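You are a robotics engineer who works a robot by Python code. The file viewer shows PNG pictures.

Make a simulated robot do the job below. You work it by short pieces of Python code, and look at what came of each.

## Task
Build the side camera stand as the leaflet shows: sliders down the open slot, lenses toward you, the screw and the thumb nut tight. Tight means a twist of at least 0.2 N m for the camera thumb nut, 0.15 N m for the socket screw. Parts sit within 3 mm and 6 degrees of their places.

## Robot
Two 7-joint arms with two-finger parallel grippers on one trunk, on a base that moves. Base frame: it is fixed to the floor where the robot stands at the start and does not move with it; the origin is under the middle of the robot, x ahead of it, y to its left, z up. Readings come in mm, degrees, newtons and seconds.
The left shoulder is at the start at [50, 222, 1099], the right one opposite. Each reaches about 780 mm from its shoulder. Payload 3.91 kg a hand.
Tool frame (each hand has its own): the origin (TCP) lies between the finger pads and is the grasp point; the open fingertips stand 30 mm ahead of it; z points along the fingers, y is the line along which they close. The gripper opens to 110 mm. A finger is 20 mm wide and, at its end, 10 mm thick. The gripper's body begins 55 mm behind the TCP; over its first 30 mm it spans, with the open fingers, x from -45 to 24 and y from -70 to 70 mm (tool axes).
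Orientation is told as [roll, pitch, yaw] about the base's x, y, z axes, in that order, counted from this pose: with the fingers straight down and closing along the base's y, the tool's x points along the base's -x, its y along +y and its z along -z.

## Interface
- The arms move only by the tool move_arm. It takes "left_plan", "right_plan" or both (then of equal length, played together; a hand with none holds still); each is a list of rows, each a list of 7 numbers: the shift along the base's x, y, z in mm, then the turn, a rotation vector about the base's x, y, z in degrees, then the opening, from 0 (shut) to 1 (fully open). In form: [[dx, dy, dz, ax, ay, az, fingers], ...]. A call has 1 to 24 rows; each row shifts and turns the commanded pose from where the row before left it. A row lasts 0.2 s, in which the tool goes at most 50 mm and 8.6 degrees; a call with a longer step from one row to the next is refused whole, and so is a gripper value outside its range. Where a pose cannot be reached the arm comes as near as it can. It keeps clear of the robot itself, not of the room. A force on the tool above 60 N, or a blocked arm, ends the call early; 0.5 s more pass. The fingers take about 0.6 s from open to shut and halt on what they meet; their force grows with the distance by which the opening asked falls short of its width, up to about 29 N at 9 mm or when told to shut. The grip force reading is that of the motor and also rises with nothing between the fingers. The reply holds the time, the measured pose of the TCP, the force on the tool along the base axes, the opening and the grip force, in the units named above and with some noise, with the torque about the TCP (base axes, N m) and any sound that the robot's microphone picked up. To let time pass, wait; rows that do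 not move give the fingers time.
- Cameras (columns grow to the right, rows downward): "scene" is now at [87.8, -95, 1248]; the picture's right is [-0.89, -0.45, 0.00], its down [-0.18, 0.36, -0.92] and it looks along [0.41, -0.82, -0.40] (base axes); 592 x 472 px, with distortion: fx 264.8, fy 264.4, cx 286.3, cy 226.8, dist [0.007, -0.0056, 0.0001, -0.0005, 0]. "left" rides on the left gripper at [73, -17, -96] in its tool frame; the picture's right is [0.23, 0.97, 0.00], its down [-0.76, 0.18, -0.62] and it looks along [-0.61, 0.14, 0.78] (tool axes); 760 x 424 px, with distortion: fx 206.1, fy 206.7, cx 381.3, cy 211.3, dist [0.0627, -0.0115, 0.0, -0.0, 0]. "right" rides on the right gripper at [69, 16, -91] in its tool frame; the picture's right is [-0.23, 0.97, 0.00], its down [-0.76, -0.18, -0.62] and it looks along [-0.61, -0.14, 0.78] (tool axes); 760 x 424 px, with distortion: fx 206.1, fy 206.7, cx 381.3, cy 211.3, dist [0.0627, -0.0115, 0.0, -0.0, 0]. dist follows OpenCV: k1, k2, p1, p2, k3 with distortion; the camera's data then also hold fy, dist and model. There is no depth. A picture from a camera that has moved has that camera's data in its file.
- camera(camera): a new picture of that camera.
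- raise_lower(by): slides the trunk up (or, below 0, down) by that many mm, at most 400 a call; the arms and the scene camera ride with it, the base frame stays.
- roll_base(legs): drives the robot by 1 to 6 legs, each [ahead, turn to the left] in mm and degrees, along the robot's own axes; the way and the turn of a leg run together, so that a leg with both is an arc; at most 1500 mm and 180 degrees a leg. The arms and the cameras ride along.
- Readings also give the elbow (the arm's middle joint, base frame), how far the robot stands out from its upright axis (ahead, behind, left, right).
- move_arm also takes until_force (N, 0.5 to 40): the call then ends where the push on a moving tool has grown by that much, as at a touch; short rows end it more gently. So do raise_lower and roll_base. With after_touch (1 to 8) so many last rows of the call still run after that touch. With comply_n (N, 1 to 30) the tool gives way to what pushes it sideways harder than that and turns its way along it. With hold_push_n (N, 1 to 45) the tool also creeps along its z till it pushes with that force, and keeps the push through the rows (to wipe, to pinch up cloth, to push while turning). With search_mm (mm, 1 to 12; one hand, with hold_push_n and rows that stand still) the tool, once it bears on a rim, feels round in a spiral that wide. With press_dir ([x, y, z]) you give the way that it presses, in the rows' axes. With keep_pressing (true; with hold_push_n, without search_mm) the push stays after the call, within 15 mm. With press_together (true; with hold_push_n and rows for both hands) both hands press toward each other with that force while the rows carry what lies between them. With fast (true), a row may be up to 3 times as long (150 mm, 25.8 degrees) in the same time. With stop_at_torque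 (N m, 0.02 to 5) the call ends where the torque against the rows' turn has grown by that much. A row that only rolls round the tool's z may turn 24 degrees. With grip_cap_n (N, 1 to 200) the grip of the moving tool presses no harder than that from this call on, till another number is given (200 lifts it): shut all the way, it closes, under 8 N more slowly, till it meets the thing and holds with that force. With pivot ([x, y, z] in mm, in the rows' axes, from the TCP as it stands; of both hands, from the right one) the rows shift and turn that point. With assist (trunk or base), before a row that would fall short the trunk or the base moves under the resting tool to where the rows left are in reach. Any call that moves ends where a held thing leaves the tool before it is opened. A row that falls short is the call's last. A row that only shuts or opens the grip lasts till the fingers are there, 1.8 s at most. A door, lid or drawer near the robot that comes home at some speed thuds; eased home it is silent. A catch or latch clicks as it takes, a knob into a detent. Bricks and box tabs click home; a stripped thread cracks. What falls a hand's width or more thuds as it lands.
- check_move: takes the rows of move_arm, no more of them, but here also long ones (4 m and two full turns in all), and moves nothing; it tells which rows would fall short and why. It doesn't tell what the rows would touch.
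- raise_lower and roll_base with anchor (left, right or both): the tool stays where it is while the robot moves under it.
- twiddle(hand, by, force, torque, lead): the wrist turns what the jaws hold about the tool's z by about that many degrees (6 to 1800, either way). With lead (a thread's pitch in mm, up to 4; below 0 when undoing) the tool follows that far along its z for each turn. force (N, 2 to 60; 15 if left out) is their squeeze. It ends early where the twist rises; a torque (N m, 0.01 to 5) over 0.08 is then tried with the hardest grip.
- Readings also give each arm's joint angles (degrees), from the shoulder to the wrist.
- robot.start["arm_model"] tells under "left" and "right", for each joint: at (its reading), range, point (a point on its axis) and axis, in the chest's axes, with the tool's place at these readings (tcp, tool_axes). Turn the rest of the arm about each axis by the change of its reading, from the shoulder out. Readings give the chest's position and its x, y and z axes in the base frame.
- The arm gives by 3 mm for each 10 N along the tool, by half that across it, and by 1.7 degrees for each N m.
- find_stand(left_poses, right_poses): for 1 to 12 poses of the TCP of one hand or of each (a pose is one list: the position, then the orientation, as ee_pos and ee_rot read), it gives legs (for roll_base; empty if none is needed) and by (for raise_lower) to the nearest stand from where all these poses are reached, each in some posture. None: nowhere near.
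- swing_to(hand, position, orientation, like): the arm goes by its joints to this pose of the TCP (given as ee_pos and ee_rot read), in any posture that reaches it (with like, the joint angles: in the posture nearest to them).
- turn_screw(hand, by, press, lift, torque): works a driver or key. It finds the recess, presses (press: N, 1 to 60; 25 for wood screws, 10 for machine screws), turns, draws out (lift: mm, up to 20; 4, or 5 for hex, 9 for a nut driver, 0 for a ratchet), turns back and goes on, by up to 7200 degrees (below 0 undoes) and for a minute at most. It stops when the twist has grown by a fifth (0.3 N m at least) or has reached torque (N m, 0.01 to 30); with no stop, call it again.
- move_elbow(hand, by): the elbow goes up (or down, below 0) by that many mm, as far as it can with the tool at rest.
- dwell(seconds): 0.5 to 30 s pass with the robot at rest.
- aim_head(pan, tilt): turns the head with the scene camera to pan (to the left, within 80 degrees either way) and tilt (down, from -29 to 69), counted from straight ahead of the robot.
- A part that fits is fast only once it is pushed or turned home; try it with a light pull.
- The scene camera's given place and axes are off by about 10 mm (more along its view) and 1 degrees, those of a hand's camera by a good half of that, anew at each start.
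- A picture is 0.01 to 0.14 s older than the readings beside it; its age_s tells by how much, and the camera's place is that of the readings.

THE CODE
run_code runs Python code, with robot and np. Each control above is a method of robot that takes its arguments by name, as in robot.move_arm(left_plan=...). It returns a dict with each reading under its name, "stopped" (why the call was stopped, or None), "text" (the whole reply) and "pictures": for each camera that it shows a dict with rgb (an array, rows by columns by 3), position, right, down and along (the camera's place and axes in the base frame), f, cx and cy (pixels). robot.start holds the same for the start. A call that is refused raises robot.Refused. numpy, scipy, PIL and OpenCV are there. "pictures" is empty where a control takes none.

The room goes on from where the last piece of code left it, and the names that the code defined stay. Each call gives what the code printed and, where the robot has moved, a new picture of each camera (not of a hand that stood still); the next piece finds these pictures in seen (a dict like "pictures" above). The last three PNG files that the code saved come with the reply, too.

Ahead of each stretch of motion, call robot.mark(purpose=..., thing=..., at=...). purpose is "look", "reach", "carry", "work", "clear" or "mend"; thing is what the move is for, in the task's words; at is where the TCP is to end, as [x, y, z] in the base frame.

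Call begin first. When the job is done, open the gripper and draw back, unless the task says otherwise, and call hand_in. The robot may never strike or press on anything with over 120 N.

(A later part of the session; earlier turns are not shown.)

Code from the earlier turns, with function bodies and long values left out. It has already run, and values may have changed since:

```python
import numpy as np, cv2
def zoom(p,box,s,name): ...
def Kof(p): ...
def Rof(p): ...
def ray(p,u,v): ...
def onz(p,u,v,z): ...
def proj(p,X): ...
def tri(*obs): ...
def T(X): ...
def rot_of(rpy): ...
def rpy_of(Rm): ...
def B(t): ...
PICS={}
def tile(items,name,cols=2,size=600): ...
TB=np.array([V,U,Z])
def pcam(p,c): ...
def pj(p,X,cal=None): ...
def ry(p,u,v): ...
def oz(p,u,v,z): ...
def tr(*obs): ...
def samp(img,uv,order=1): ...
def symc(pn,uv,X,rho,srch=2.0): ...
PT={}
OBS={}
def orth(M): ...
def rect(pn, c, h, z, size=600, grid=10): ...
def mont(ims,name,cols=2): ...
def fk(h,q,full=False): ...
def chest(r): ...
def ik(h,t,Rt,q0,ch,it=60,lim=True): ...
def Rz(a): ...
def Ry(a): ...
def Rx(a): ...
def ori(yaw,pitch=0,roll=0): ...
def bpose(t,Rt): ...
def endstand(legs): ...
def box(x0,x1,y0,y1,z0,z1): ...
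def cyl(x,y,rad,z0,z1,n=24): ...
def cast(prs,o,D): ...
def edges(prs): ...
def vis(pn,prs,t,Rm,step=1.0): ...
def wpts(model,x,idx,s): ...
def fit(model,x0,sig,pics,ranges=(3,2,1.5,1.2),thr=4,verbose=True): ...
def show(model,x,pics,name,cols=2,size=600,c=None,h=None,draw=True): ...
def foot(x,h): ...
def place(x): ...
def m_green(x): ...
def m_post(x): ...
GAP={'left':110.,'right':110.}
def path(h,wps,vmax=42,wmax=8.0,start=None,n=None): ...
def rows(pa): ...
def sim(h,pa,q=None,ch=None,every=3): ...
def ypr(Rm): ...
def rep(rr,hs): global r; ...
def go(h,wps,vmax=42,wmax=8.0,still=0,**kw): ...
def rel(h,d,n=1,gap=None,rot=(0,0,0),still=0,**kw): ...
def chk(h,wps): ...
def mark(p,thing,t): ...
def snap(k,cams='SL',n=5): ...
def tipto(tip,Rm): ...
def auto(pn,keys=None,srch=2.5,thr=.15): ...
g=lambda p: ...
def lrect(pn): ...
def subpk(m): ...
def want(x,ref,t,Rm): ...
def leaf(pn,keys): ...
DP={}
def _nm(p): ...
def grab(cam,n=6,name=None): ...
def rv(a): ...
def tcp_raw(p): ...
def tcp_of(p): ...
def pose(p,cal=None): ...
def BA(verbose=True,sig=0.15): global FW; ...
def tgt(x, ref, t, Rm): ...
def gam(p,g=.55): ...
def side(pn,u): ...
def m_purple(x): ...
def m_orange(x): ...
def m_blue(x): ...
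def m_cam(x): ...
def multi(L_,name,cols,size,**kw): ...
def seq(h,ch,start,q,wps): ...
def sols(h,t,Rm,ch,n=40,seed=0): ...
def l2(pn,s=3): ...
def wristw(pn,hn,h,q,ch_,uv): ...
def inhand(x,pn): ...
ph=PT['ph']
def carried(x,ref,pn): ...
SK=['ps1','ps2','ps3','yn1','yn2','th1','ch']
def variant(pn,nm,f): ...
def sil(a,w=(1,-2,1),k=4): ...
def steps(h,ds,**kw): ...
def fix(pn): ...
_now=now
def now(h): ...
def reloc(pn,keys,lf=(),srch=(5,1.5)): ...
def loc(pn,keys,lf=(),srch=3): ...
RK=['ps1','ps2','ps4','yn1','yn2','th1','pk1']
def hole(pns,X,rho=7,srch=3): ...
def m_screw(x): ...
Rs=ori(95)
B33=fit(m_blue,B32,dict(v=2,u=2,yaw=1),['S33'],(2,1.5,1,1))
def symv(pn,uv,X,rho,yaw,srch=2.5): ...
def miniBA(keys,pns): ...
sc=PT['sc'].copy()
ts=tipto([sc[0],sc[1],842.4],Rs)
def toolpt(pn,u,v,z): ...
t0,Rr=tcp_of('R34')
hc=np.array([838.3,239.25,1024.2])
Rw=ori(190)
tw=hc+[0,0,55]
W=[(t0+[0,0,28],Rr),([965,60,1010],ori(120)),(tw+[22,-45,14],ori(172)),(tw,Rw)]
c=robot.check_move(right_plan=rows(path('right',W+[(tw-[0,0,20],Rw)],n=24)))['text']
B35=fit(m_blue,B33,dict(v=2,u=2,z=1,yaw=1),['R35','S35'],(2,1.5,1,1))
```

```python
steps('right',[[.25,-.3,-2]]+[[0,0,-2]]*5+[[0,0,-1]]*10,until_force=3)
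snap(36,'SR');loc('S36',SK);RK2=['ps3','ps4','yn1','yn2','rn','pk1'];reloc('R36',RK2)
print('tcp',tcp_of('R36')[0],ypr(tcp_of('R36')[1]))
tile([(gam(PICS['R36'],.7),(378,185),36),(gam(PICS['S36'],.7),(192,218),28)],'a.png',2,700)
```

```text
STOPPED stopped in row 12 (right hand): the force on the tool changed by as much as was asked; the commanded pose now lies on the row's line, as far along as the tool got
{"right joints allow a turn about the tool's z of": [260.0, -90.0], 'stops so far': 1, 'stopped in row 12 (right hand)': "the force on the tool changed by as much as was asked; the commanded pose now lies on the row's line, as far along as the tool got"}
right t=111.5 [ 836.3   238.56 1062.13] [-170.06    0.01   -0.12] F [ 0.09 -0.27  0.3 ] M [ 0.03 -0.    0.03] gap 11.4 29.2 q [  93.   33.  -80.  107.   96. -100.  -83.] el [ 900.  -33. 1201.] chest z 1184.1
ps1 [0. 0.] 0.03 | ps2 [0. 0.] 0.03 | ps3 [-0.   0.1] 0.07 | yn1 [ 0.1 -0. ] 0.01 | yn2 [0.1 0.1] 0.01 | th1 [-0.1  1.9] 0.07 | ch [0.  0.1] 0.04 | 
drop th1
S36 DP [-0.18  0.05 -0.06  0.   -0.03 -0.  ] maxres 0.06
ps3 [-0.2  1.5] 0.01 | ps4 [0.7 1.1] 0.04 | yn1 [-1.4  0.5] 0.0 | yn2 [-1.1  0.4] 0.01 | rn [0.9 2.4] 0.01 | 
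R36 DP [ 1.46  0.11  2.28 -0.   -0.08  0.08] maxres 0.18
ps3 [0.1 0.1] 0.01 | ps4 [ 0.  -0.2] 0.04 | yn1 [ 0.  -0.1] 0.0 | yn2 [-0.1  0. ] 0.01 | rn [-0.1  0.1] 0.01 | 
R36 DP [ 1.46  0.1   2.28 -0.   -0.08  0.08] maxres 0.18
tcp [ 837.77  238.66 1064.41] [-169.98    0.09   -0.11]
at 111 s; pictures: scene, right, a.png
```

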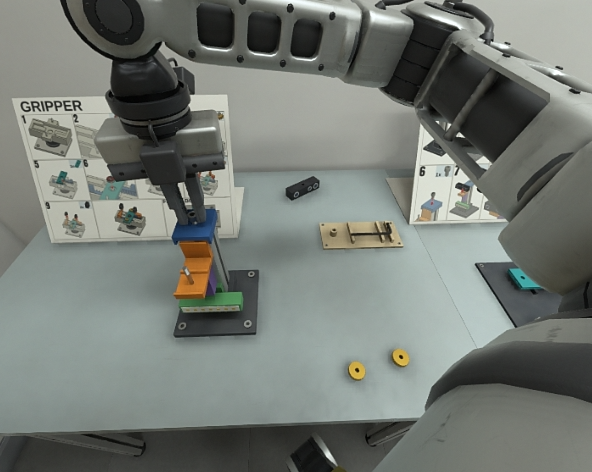

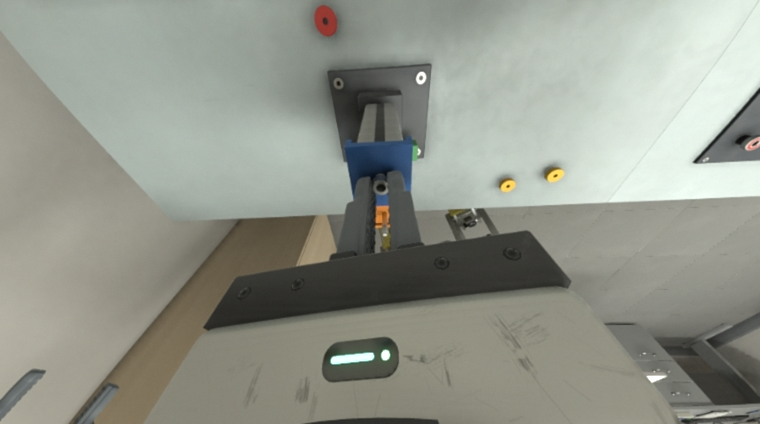

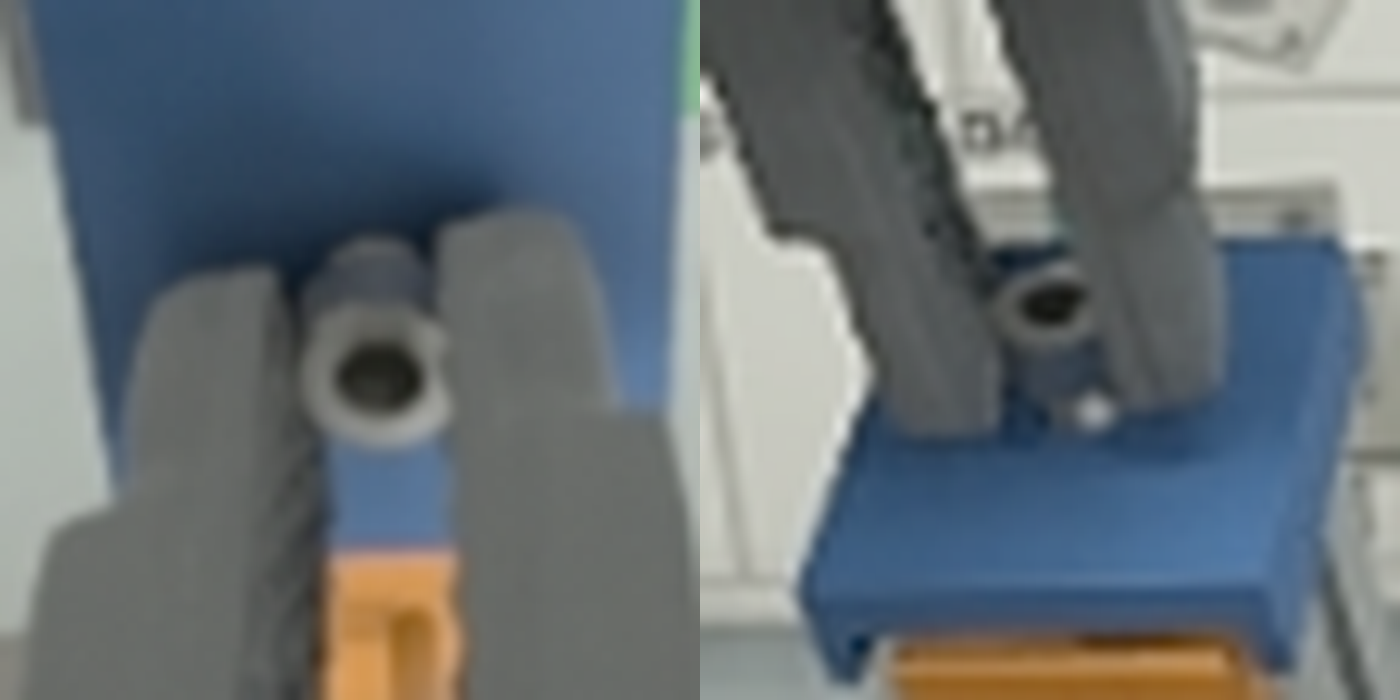

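```python
hd=tr(('R36',380.4,187.1),('S36',191.5,213.7));print(hd)
t0,Rr=tcp_of('R36');print(Rr.T@(hd[0]-t0))
B36=fit(m_blue,B35,dict(v=2,u=2,z=1,yaw=1),['R36','S36'],(2,1.5,1,1))
SS=dict(v=hd[0][0],u=hd[0][1],z=hd[0][2],yaw=0,R=6.25,k=8.5,r=3,l=6)
for n in ('R35','R36','S35','S36'):
    variant(n,n+'g',lambda a:255*np.clip(a/150,0,1)**.7);PICS[n+'g']['hands']=[]
multi([(m_screw,dict(SS,v=838.23,u=239.52,z=1054.35,l=14),n) for n in ('R35g','S35g')]+[(m_screw,SS,n) for n in ('R36g','S36g')],'a.png',2,500)
```

```text
(array([ 838.82,  239.37, 1038.68]), [0.1, 0.1])
[ 1.12 -0.47 25.74]
{'v': 837.89, 'u': 239.47, 'z': 1024.15, 'yaw': -0.26} n 397 rms 0.21
R35g x0,y0,s 362 165 13.889; 
S35g x0,y0,s 176 197 19.231; 
R36g x0,y0,s 365 169 16.667; 
S36g x0,y0,s 182 206 25.0;
at 111 s; pictures: a.png
```

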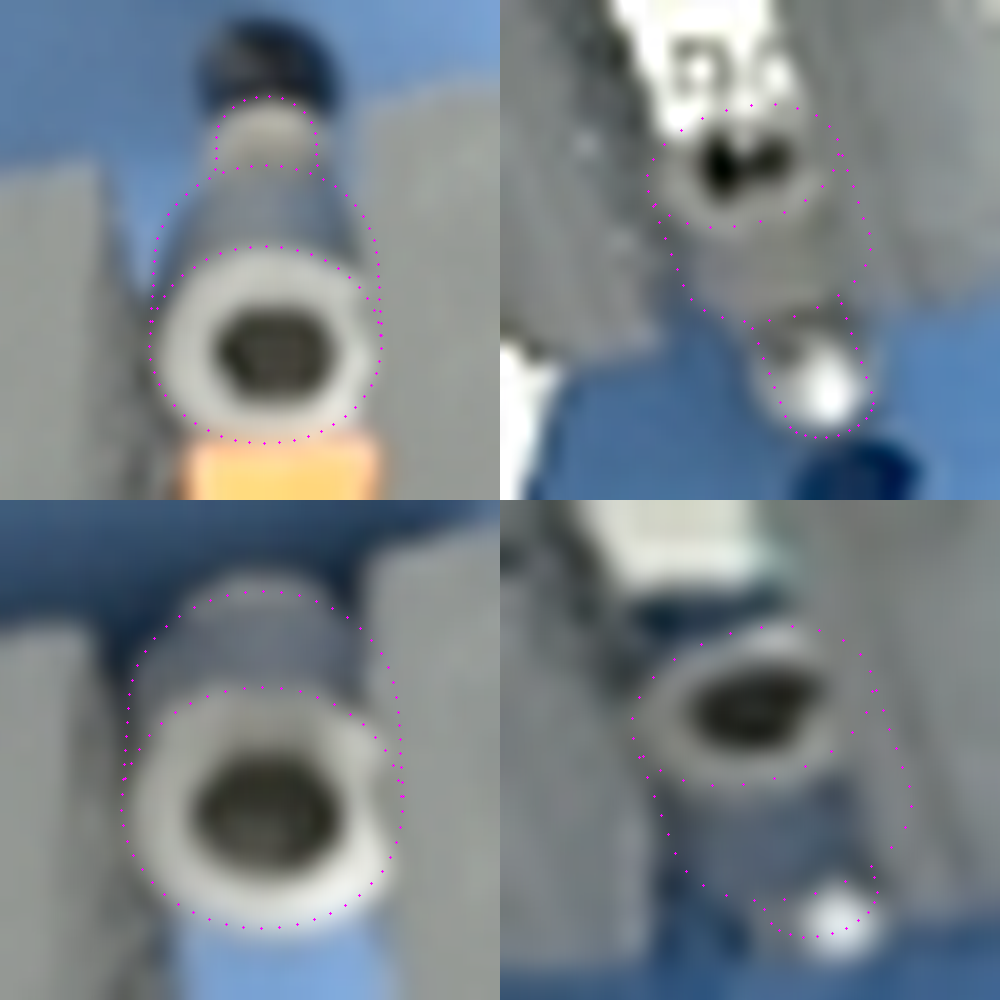

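```python
mark('work','socket screw',[838.5,239.2,1056])
zt=TB.T@_now('right')[1][:,2]
rw=[list(map(float,np.r_[TB.T@np.array([.8,.5,0]),zt*8,0]))]+[list(map(float,np.r_[0,0,0,zt*16,0]))]*13
rr=rep(robot.move_arm(right_plan=rw,hold_push_n=3,stop_at_torque=0.12),['right'])
snap(37,'SR');loc('S37',SK[:5]);reloc('R37',RK+['rn'],['lfa','lf9'])
print('tcp',tcp_of('R37')[0],ypr(tcp_of('R37')[1]))
tile([(gam(PICS['R37'],.7),(378,185),36),(gam(PICS['S37'],.7),(192,218),28)],'a.png',2,700)
```

```text
{"right joints allow a turn about the tool's z of": [40.0, -300.0], 'stops so far': 1}
right t=114.9 [ 840.55  238.89 1061.06] [-26.73  -0.26   0.19] F [ 3.5  -2.82  5.3 ] M [-0.06 -0.06  0.01] gap 11.4 29.0 q [ 94.  33. -82. 107.  96. -99. 134.] el [ 903.  -39. 1204.] chest z 1184.2
ps1 [ 0. -0.] 0.04 | ps2 [0. 0.] 0.04 | ps3 [-0.   0.1] 0.1 | yn1 [0. 0.] 0.02 | yn2 [0. 0.] 0.01 | 
S37 DP [-0.05  0.02  0.01  0.   -0.01  0.  ] maxres 0.08
ps1 [0.1 1.2] 0.01 | ps4 [-0.6  0.4] 0.1 | yn1 [ 0.7 -0.2] 0.0 | yn2 [0.9 0. ] 0.0 | pk1 [ 0.1 -0.6] 0.11 | rn [-0.7  0.2] 0.0 | 
lfa [2.  0.9] 0.99 | lf9 [-12 -12] 0 | 
R37 DP [-0.79  0.3   2.38  0.1  -0.02  0.1 ] maxres 0.22
ps1 [0.1 0.1] 0.01 | ps4 [-0.1 -0. ] 0.1 | yn1 [0.  0.1] 0.0 | yn2 [0.  0.1] 0.0 | th1 [-0.  -0.1] 0.01 | pk1 [-0.1 -0.2] 0.11 | rn [ 0. -0.] 0.0 | 
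lfa [-0.1 -0. ] 0.99 | lf9 [12  4] 0 | 
R37 DP [-0.9   0.33  2.37  0.09 -0.05  0.1 ] maxres 0.21
tcp [ 839.65  239.22 1063.43] [-26.63  -0.26   0.3 ]
at 115 s; pictures: scene, right, a.png
```

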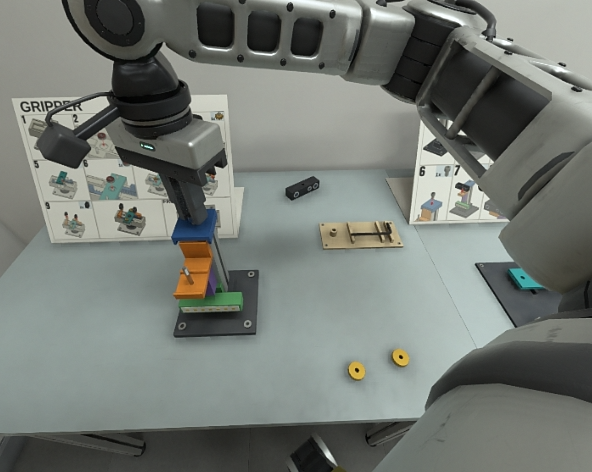

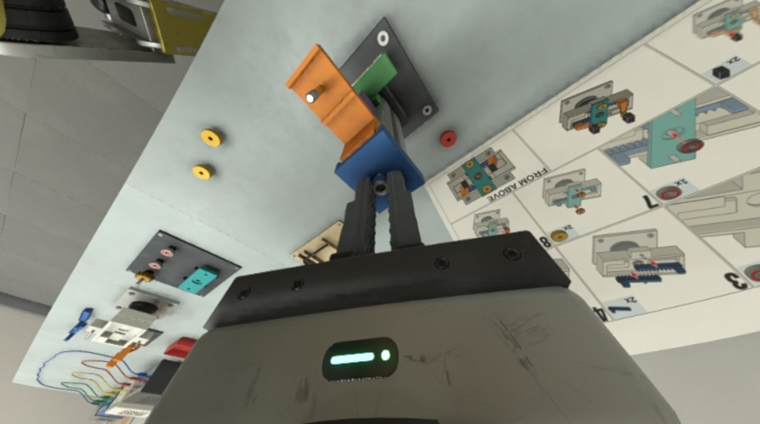

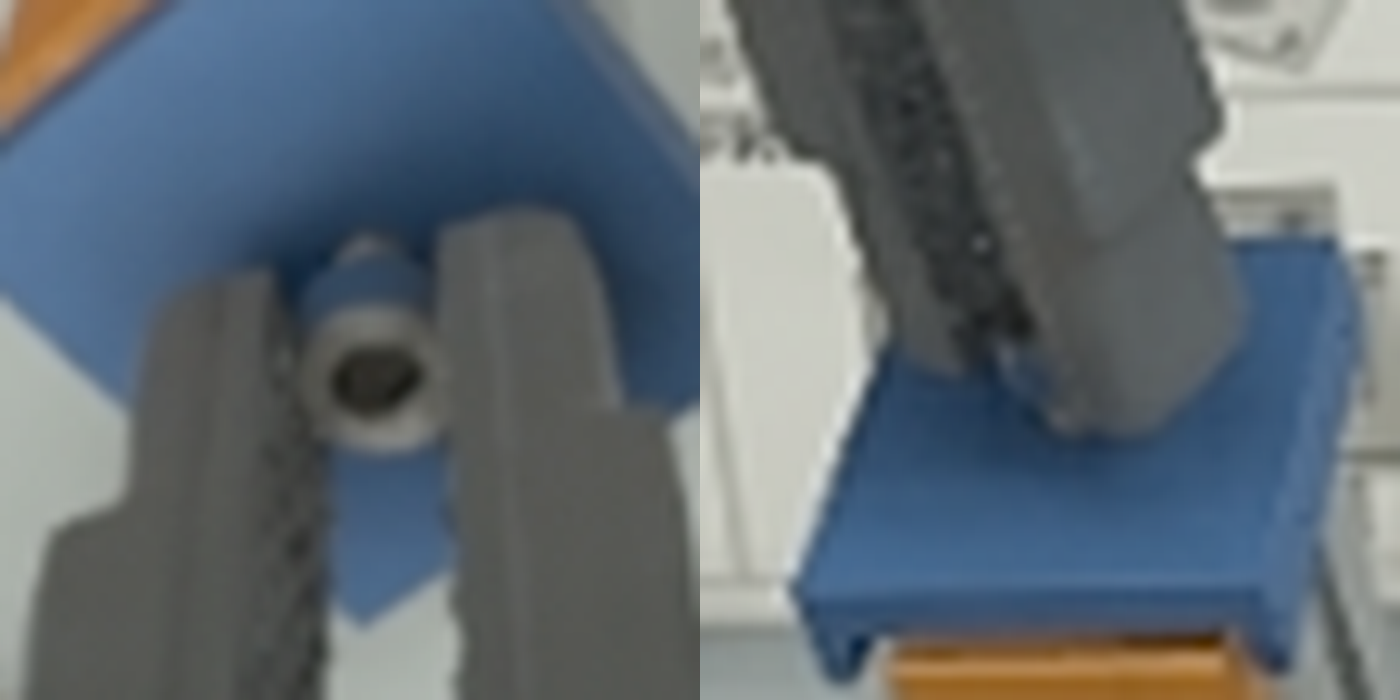

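```python
GAP['right']=22;g=22/110;zt=TB.T@np.array([0,0,-1.])
rw=[[0]*6+[g]]+[list(map(float,np.r_[TB.T@np.array([-.5,-.4,-.8])/8,zt*-22,g]))]*8
rr=rep(robot.move_arm(right_plan=rw),['right'])
snap(38,'SR');loc('S38',SK[:5]);reloc('R38',['ps1','ps2','ps3','ps4','yn1','yn2','rn'])
print('tcp',tcp_of('R38')[0],ypr(tcp_of('R38')[1]))
tile([(gam(PICS['R38'],.7),(378,185),36),(gam(PICS['S38'],.7),(192,218),28)],'a.png',2,700)
```

```text
{"right joints allow a turn about the tool's z of": [210.0, -130.0], 'stops so far': 1}
right t=117.8 [ 837.26  240.32 1059.75] [150.01   0.35   0.09] F [-0.27 -0.31 -0.1 ] M [0.   0.   0.05] gap 21.2 0.0 q [  90.   32.  -78.  107.   93. -102.  -43.] el [ 905.  -32. 1190.] chest z 1185.3
ps1 [0. 0.] 0.03 | ps2 [0.1 0. ] 0.03 | ps3 [-0.   0.1] 0.05 | yn1 [0.1 0. ] 0.01 | yn2 [0.1 0.1] 0.01 | 
S38 DP [ 0.03  0.07 -0.11  0.   -0.01  0.  ] maxres 0.07
ps2 [-0.5  0.7] 0.05 | ps3 [-0.   1.6] 0.03 | ps4 [0.2 0.8] 0.08 | yn2 [-1.8  1.3] 0.0 | rn [0.7 1.4] 0.01 | 
R38 DP [ 0.89 -1.    1.71 -0.03 -0.07 -0.04] maxres 0.18
ps2 [-0.1 -0.1] 0.05 | ps3 [0.1 0. ] 0.03 | ps4 [-0.1 -0.1] 0.08 | yn2 [ 0. -0.] 0.0 | rn [0.  0.1] 0.01 | 
R38 DP [ 0.88 -1.01  1.71 -0.03 -0.07 -0.04] maxres 0.18
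tcp [ 838.14  239.32 1061.47] [149.97   0.43   0.08]
at 118 s; pictures: scene, right, a.png
```

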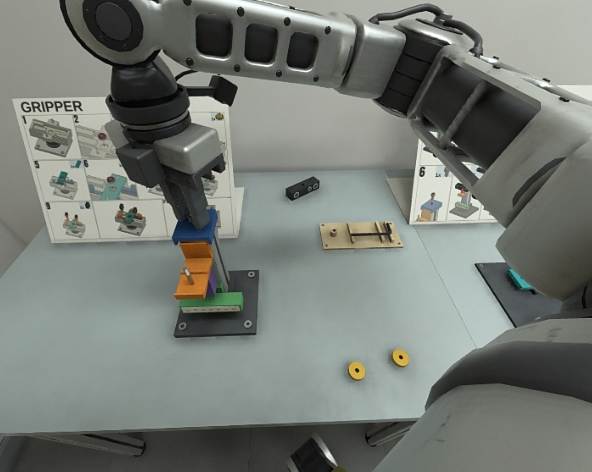

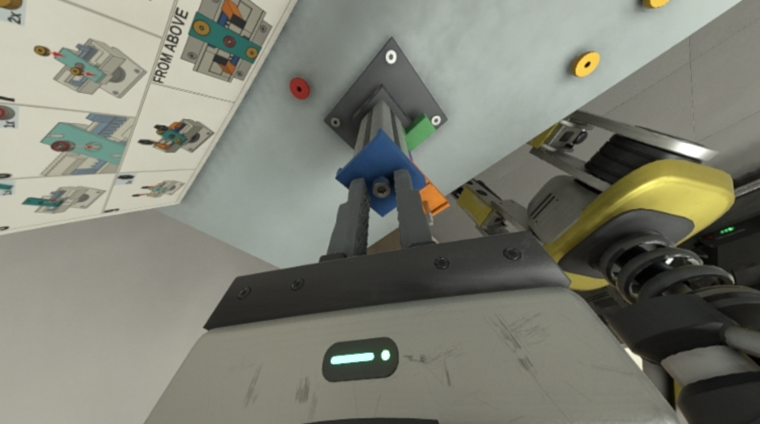

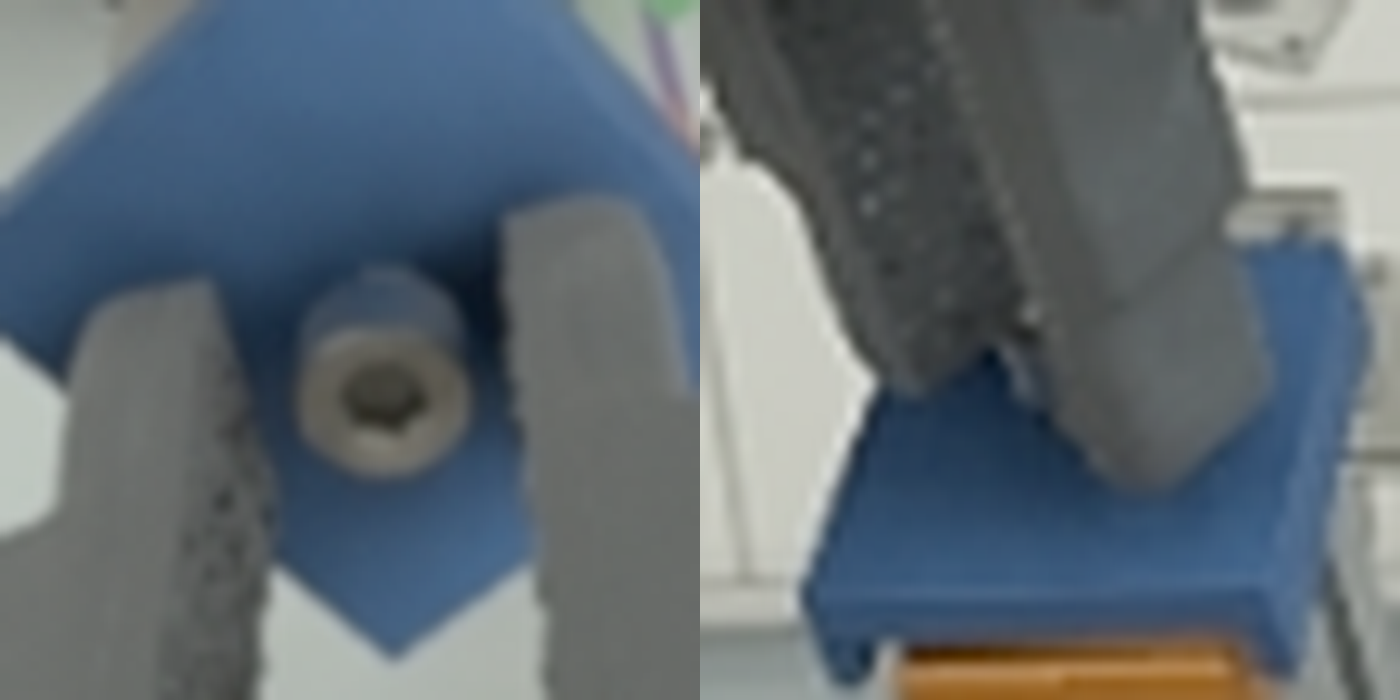

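```python
def onaxis(pn,uv,c):
    o,d=ry(pn,*uv);s=((np.array(c[:2])-o[:2])@d[:2])/(d[:2]@d[:2]);return o+s*d
print('head',onaxis('R36',(380.4,187.1),ph),onaxis('R37',(380.2,187.5),ph),onaxis('R38',(381.1,189.9),ph))
rr=rep(robot.twiddle(hand='right',by=720,force=15,torque=0.2,lead=1.0),['right'])
GAP['right']=rr['right_finger_gap']
ALLK=['ps1','ps2','ps3','ps4','yn1','yn2','rn']
snap(39,'SR');loc('S39',SK[:5]);reloc('R39',ALLK)
print('tcp',tcp_of('R39')[0],ypr(tcp_of('R39')[1]))
tile([(gam(PICS['R39'],.7),(378,185),36),(gam(PICS['S39'],.7),(192,218),28)],'a.png',2,700)
```

```text
head [ 838.48  239.28 1038.04] [ 838.6   239.33 1038.11] [ 838.45  239.15 1038.15]
{'left_mean force': [-0.43, 0.07, 0.24], 'right_mean force': [0.13, 0.25, -0.08], 'stops so far': 1, 'fingers rolled': 720.0, 'strokes': 5}
right t=143.4 [ 839.09  238.68 1057.62] [-30.51  -0.05  -0.19] F [ 0.54 -0.05  0.4 ] M [-0.02  0.    0.02] gap 20.3 0.0 q [  76.   28.  -61.  107.   84. -115.  137.] el [ 895.  -17. 1130.] chest z 1185.1
ps1 [ 0. -0.] 0.04 | ps2 [ 0.1 -0. ] 0.03 | ps3 [0.  0.1] 0.07 | yn1 [ 0. -0.] 0.01 | yn2 [0.1 0. ] 0.01 | 
S39 DP [-0.05  0.04  0.01  0.   -0.01  0.  ] maxres 0.06
ps1 [-0.4  1.9] 0.01 | ps4 [-0.7  1. ] 0.07 | yn1 [0.7 0.6] 0.0 | yn2 [0.7 0.9] 0.0 | rn [-0.7  0.7] 0.01 | 
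R39 DP [-0.75  1.1   1.3   0.1   0.04 -0.05] maxres 0.06
ps1 [0. 0.] 0.01 | ps4 [-0.1 -0. ] 0.07 | yn1 [ 0. -0.] 0.0 | yn2 [-0.  0.] 0.0 | rn [ 0. -0.] 0.01 | 
R39 DP [-0.76  1.09  1.31  0.1   0.03 -0.04] maxres 0.06
tcp [ 838.33  239.77 1058.93] [-30.55   0.03  -0.12]
at 143 s; pictures: scene, right, a.png
```

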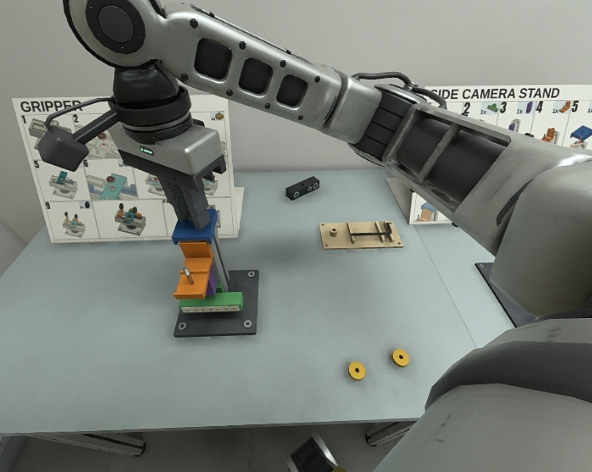

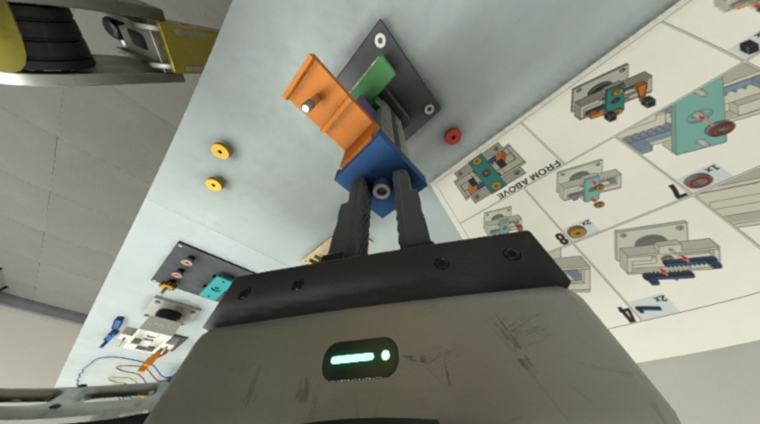

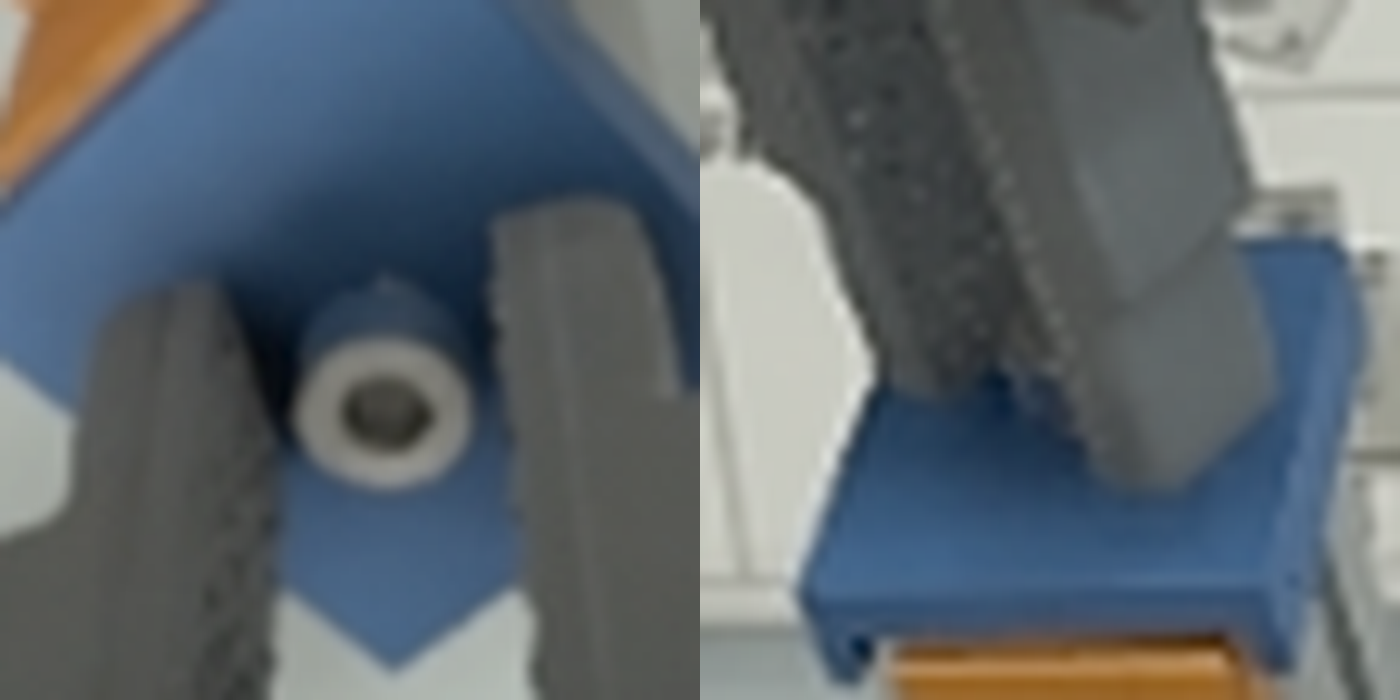

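```python
hz=onaxis('R39',(381.0,190.8),ph);print('head',hz)
if hz[2]<1037:
    rr=rep(robot.twiddle(hand='right',by=1440,force=15,torque=0.22,lead=1.0),['right']);print(rr['text'][-400:])
    GAP['right']=rr['right_finger_gap']
    snap(40,'SR');loc('S40',SK[:5]);reloc('R40',ALLK)
    print('tcp',tcp_of('R40')[0],ypr(tcp_of('R40')[1]))
    tile([(gam(PICS['R40'],.7),(378,185),36),(gam(PICS['S40'],.7),(192,218),28)],'a.png',2,700)
```

```text
head [ 838.56  239.26 1035.76]
STOPPED it turns too hard, or the strokes slip, at about 0.15 N m
{'left_mean force': [0.13, -0.21, -0.32], 'right_mean force': [0.11, -0.14, 0.14], 'stops so far': 1, 'fingers rolled': 931.0, 'strokes': 8}
right t=189.5 [ 837.67  241.18 1055.75] [106.93   0.19   0.07] F [ 0.05  0.31 -0.4 ] M [ 0.04 -0.   -0.02] gap 20.3 0.0 q [  76.   28.  -62.  107.   84. -114.   -0.] el [ 898.  -19. 1132.] chest z 1185.1
1132.3]
trunk travel left (down, up): [-427.0, 55.0]
robot x, y, heading: [293.8, -345.0, -29.5]
stands out: [488.0, 293.0, 541.0, 416.0]
chest position: [296.6, -345.7, 1185.1]
chest axes: [[0.8673, -0.4977, 0.0], [0.4977, 0.8673, 0.0], [0.0, 0.0, 1.0]]
head pan, tilt: [-35.0, 45.1]
stops so far: 1
fingers rolled: 931.0
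strokes: 8
stopped: it turns too hard, or the strokes slip, at about 0.15 N m
ps1 [ 0.  -0.1] 0.04 | ps2 [ 0.1 -0. ] 0.02 | ps3 [0. 0.] 0.08 | yn1 [ 0. -0.] 0.01 | yn2 [0.1 0. ] 0.01 | 
S40 DP [-0.05  0.06 -0.01 -0.   -0.    0.01] maxres 0.06
ps2 [0.2 2.5] 0.02 | ps3 [1.3 2.4] 0.09 | rn [1.  1.2] 0.02 | 
R40 DP [ 1.09 -1.44  1.42 -0.28 -0.03  0.11] maxres 0.10
ps2 [-0.1  0. ] 0.02 | ps3 [ 0.1 -0. ] 0.09 | rn [-0.  0.] 0.02 | 
R40 DP [ 1.07 -1.45  1.42 -0.28 -0.03  0.11] maxres 0.10
tcp [ 838.74  239.73 1057.17] [107.04   0.46   0.12]
at 190 s; pictures: scene, right, a.png
```

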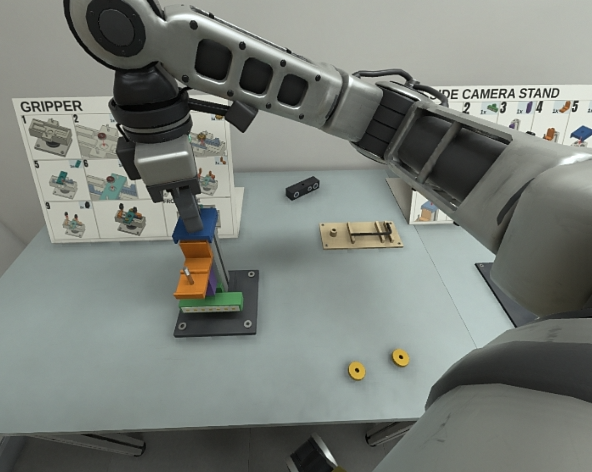

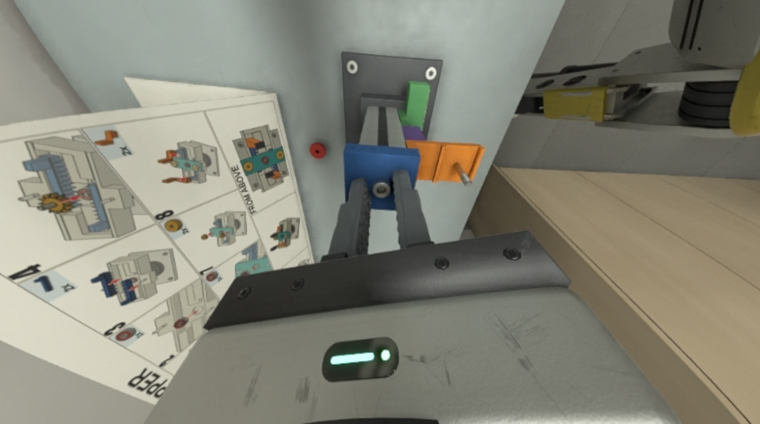

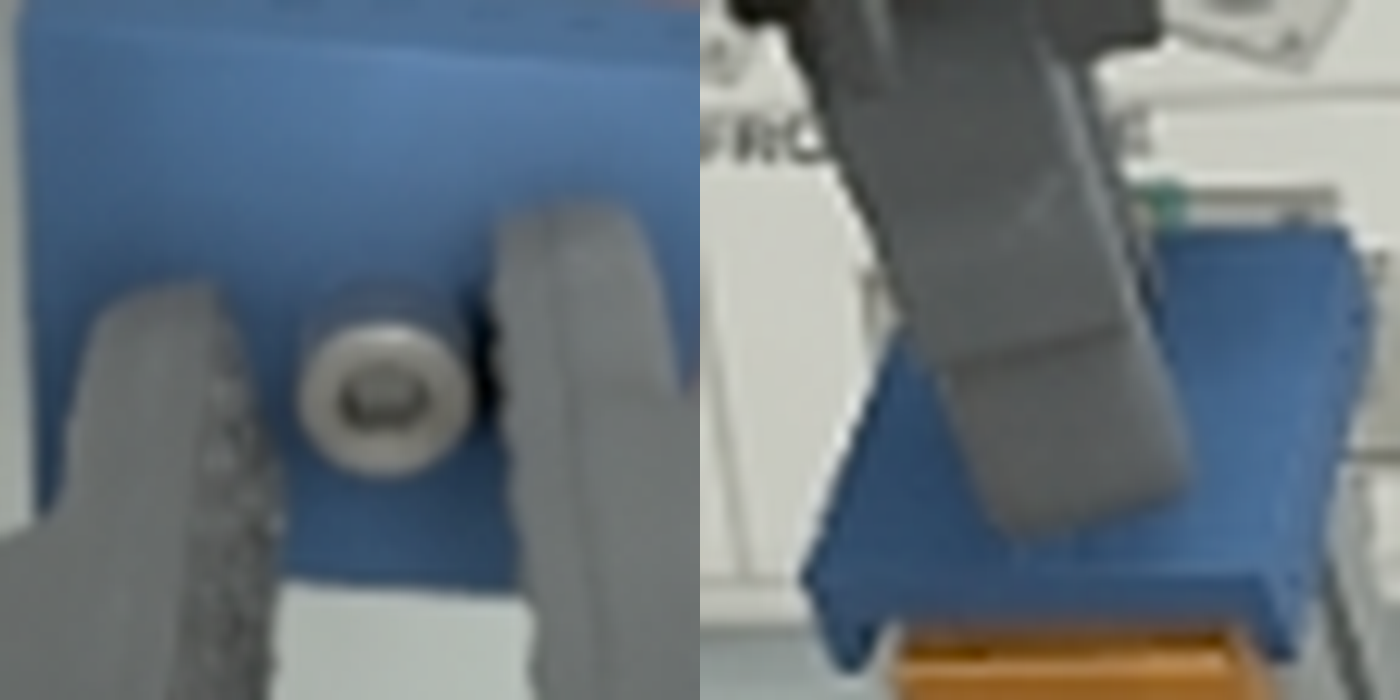

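```python
reloc('R40',ALLK,['lfb','lfa','lf8'])
print('head',onaxis('R40',(381.1,189.4),ph))
B40=fit(m_blue,B36,dict(v=2,u=2,z=1,yaw=3,rx=1,ry=1),['R40','S40'],(2.5,1.5,1,1))
show(m_blue,B40,['R40','S40'],'a.png',2,600)
ims=[]
for n,uv in (('R35',(380.7,189.5)),('R37',(380.2,187.5)),('R38',(381.1,189.9)),('R39',(381,190.8)),('R40',(381.1,189.4))):
    X=onaxis(n,uv,ph);variant(n,n+'g',lambda a:255*np.clip(a/150,0,1)**.7);ims.append(rect(n+'g',X,8,X[2],300,0))
mont(ims,'b.png',5)
tile([(gam(PICS['R22'],.7),(100,170),105),(gam(PICS['R27'],.7),(715,170),45),(gam(PICS['R17'],.7),(115,125),50),(gam(PICS['R34'],.7),(395,105),40),(gam(PICS['R21'],.7),(130,125),45),(gam(PICS['R16'],.7),(160,130),45)],'c.png',3,490)
```

```text
ps2 [0.2 2.5] 0.02 | ps3 [1.3 2.4] 0.09 | rn [1.  1.2] 0.02 | 
lfb [-2.3  1.8] 0.99 | lfa [-1.7  1. ] 0.98 | lf8 [-2.1  1.8] 0.99 | 
R40 DP [ 1.38 -2.22  1.61 -0.08  0.05  0.11] maxres 0.12
ps2 [-0.1 -0. ] 0.02 | ps3 [ 0.1 -0.1] 0.09 | rn [-0.1  0.1] 0.02 | 
lfb [ 0.1 -0. ] 0.99 | lfa [ 0.6 -0.4] 0.98 | lf8 [ 0.  -0.1] 0.99 | 
R40 DP [ 1.37 -2.26  1.6  -0.08  0.05  0.11] maxres 0.12
head [ 839.07  239.21 1032.48]
{'v': 840.33, 'u': 239.19, 'z': 1024.45, 'yaw': -1.56, 'rx': 0.15, 'ry': -1.14} n 374 rms 0.26
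R40 x0,y0,s 331 126 6.0; S40 x0,y0,s 163 193 9.677;
at 190 s; pictures: a.png, b.png, c.png
```

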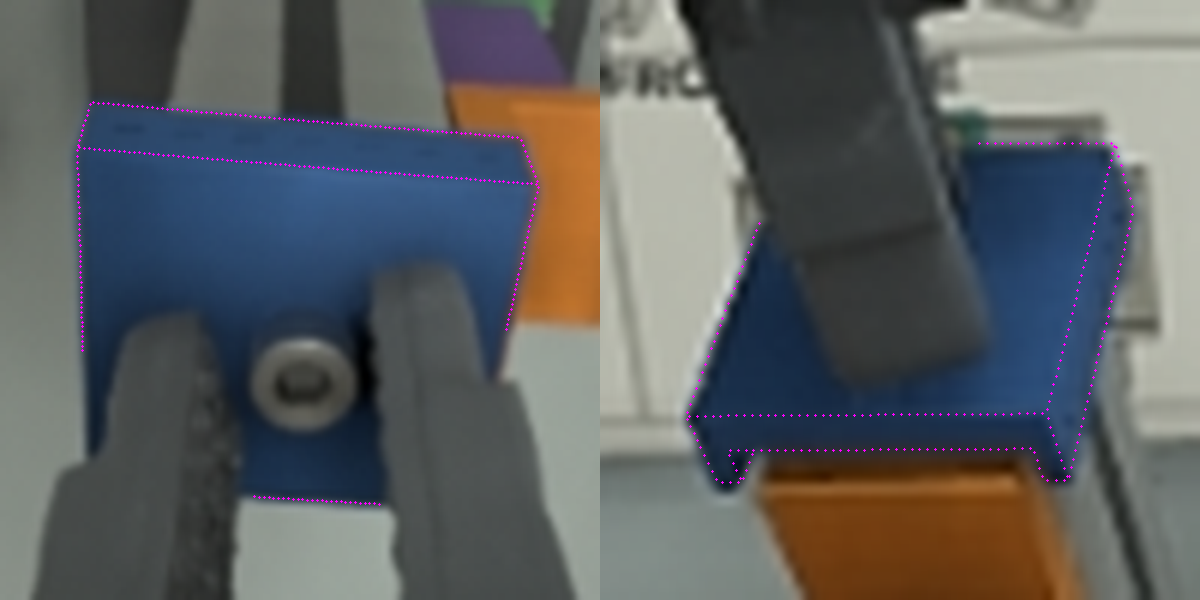

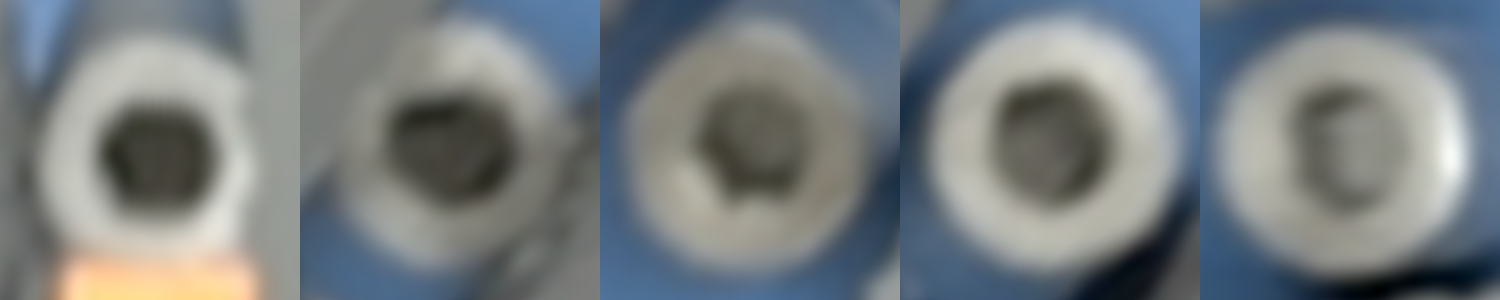

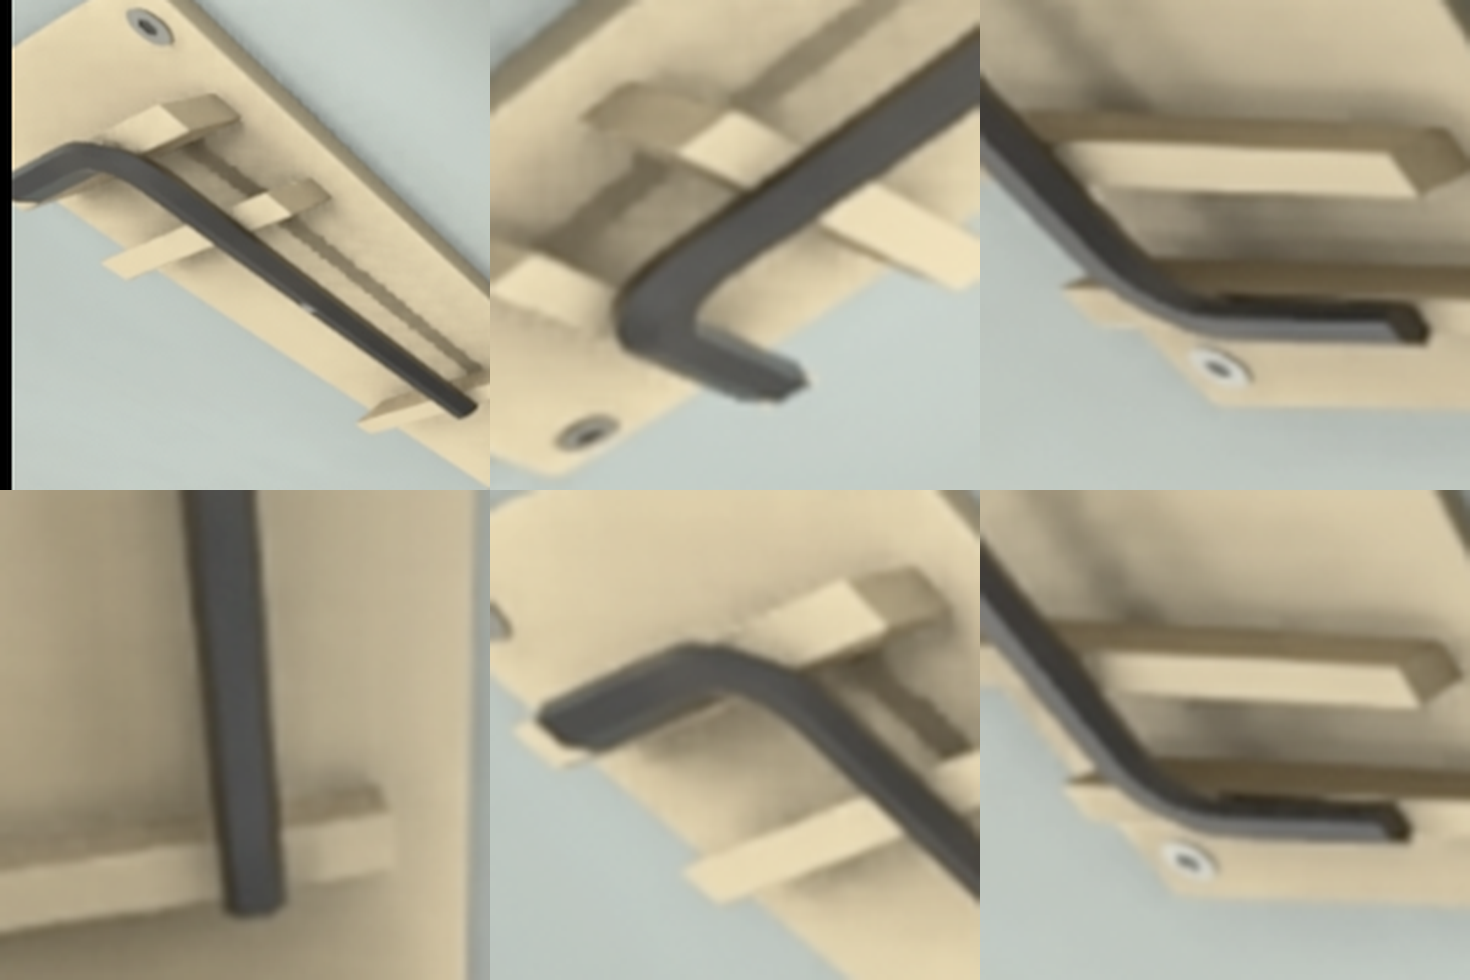

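```python
_cast,_edges=cast,edges
def cast(prs,o,D):
    best,N=_cast([p for p in prs if len(p)==3],o,D)
    for p in prs:
        if len(p)==4:
            b,n=_cast([p[:3]],p[3].T@o,D@p[3]);h=b<best;best[h]=b[h];N[h]=n[h]@p[3].T
    return best,N
def edges(prs): return np.concatenate([_edges([p[:3]])@(p[3].T if len(p)==4 else np.eye(3)) for p in prs])
def m_key(x):
    return ([cyl(0,0,x['r'],8,x['s'],6)+(np.array([[0,0,1.],[1,0,0],[0,1,0]]),),cyl(0,0,x['r'],8,x['l'],6)+(np.array([[1.,0,0],[0,0,1],[0,-1,0]]),)],)+place(x)
lt=tr(('R34',396.1,132.7),('R22',195.1,240.2),('R21',232,205));st=tr(('R17',151.2,140.2),('R16',190.2,145.1),('R21',96.1,123.2),('R27',724.6,195.3));print(lt,st)
lt,st=lt[0],st[0]
KY=dict(v=lt[0],u=st[1],z=lt[2],yaw=0,r=2.9,s=st[0]-lt[0],l=lt[1]-st[1])
KY=fit(m_key,KY,dict(v=3,u=3,z=2,yaw=3,r=.3,s=2,l=2),['R21','R22','R15','R34','R33','S14','S13'],(4,3,2,1.5,1),thr=15)
show(m_key,KY,['R21','R22','R15','R34','R17','S13'],'a.png',3,490)
for n,uv in (('R35',(380.7,189.5)),('R37',(380.2,187.5)),('R38',(381.1,189.9)),('R39',(381,190.8)),('R40',(381.1,189.4))):
    X=onaxis(n,uv,ph);a=np.radians(np.arange(0,360,5));rs=np.arange(2.2,4.6,.05)
    I=samp(PICS[n]['rgb'],pj(n,(X+rs[None,:,None]*np.c_[np.cos(a),np.sin(a),0*a][:,None]).reshape(-1,3)).reshape(len(a),len(rs),2),3).mean(2)
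    gI=np.maximum(np.gradient(I,axis=1),0)**2;re=(gI*rs).sum(1)/(gI.sum(1)+1e-9);h=(re*np.exp(6j*a)).mean();print(n,'r',re.mean().round(2),'corner az',np.degrees(np.angle(h))/6,'amp',2*abs(h))
```

```text
(array([974.2 , -35.09, 839.89]), [0.7, 0.4, 0.7]) (array([1006.87, -126.19,  841.65]), [1.1, 1.1, 0.6, 0.6])
{'v': 973.55, 'u': -125.92, 'z': 840.21, 'yaw': -0.21, 'r': 3.4, 's': 33.15, 'l': 91.44} n 1927 rms 0.31
R21 x0,y0,s 73 66 2.692; R22 x0,y0,s -23 60 1.976; R15 x0,y0,s 216 106 5.444; R34 x0,y0,s 305 -16 2.917; R17 x0,y0,s -18 -18 2.526; S13 x0,y0,s 297 199 9.423; 
R35 r 3.26 corner az 27.608789103840532 amp 0.025936992068854546
R37 r 3.37 corner az -6.334070313280562 amp 0.020673779605153077
R38 r 3.14 corner az -25.21824798766505 amp 0.052775395454263296
R39 r 3.46 corner az -18.409722479226254 amp 0.01960956420735745
R40 r 3.49 corner az -14.739685115952694 amp 0.01830638492981339
at 190 s; pictures: a.png
```

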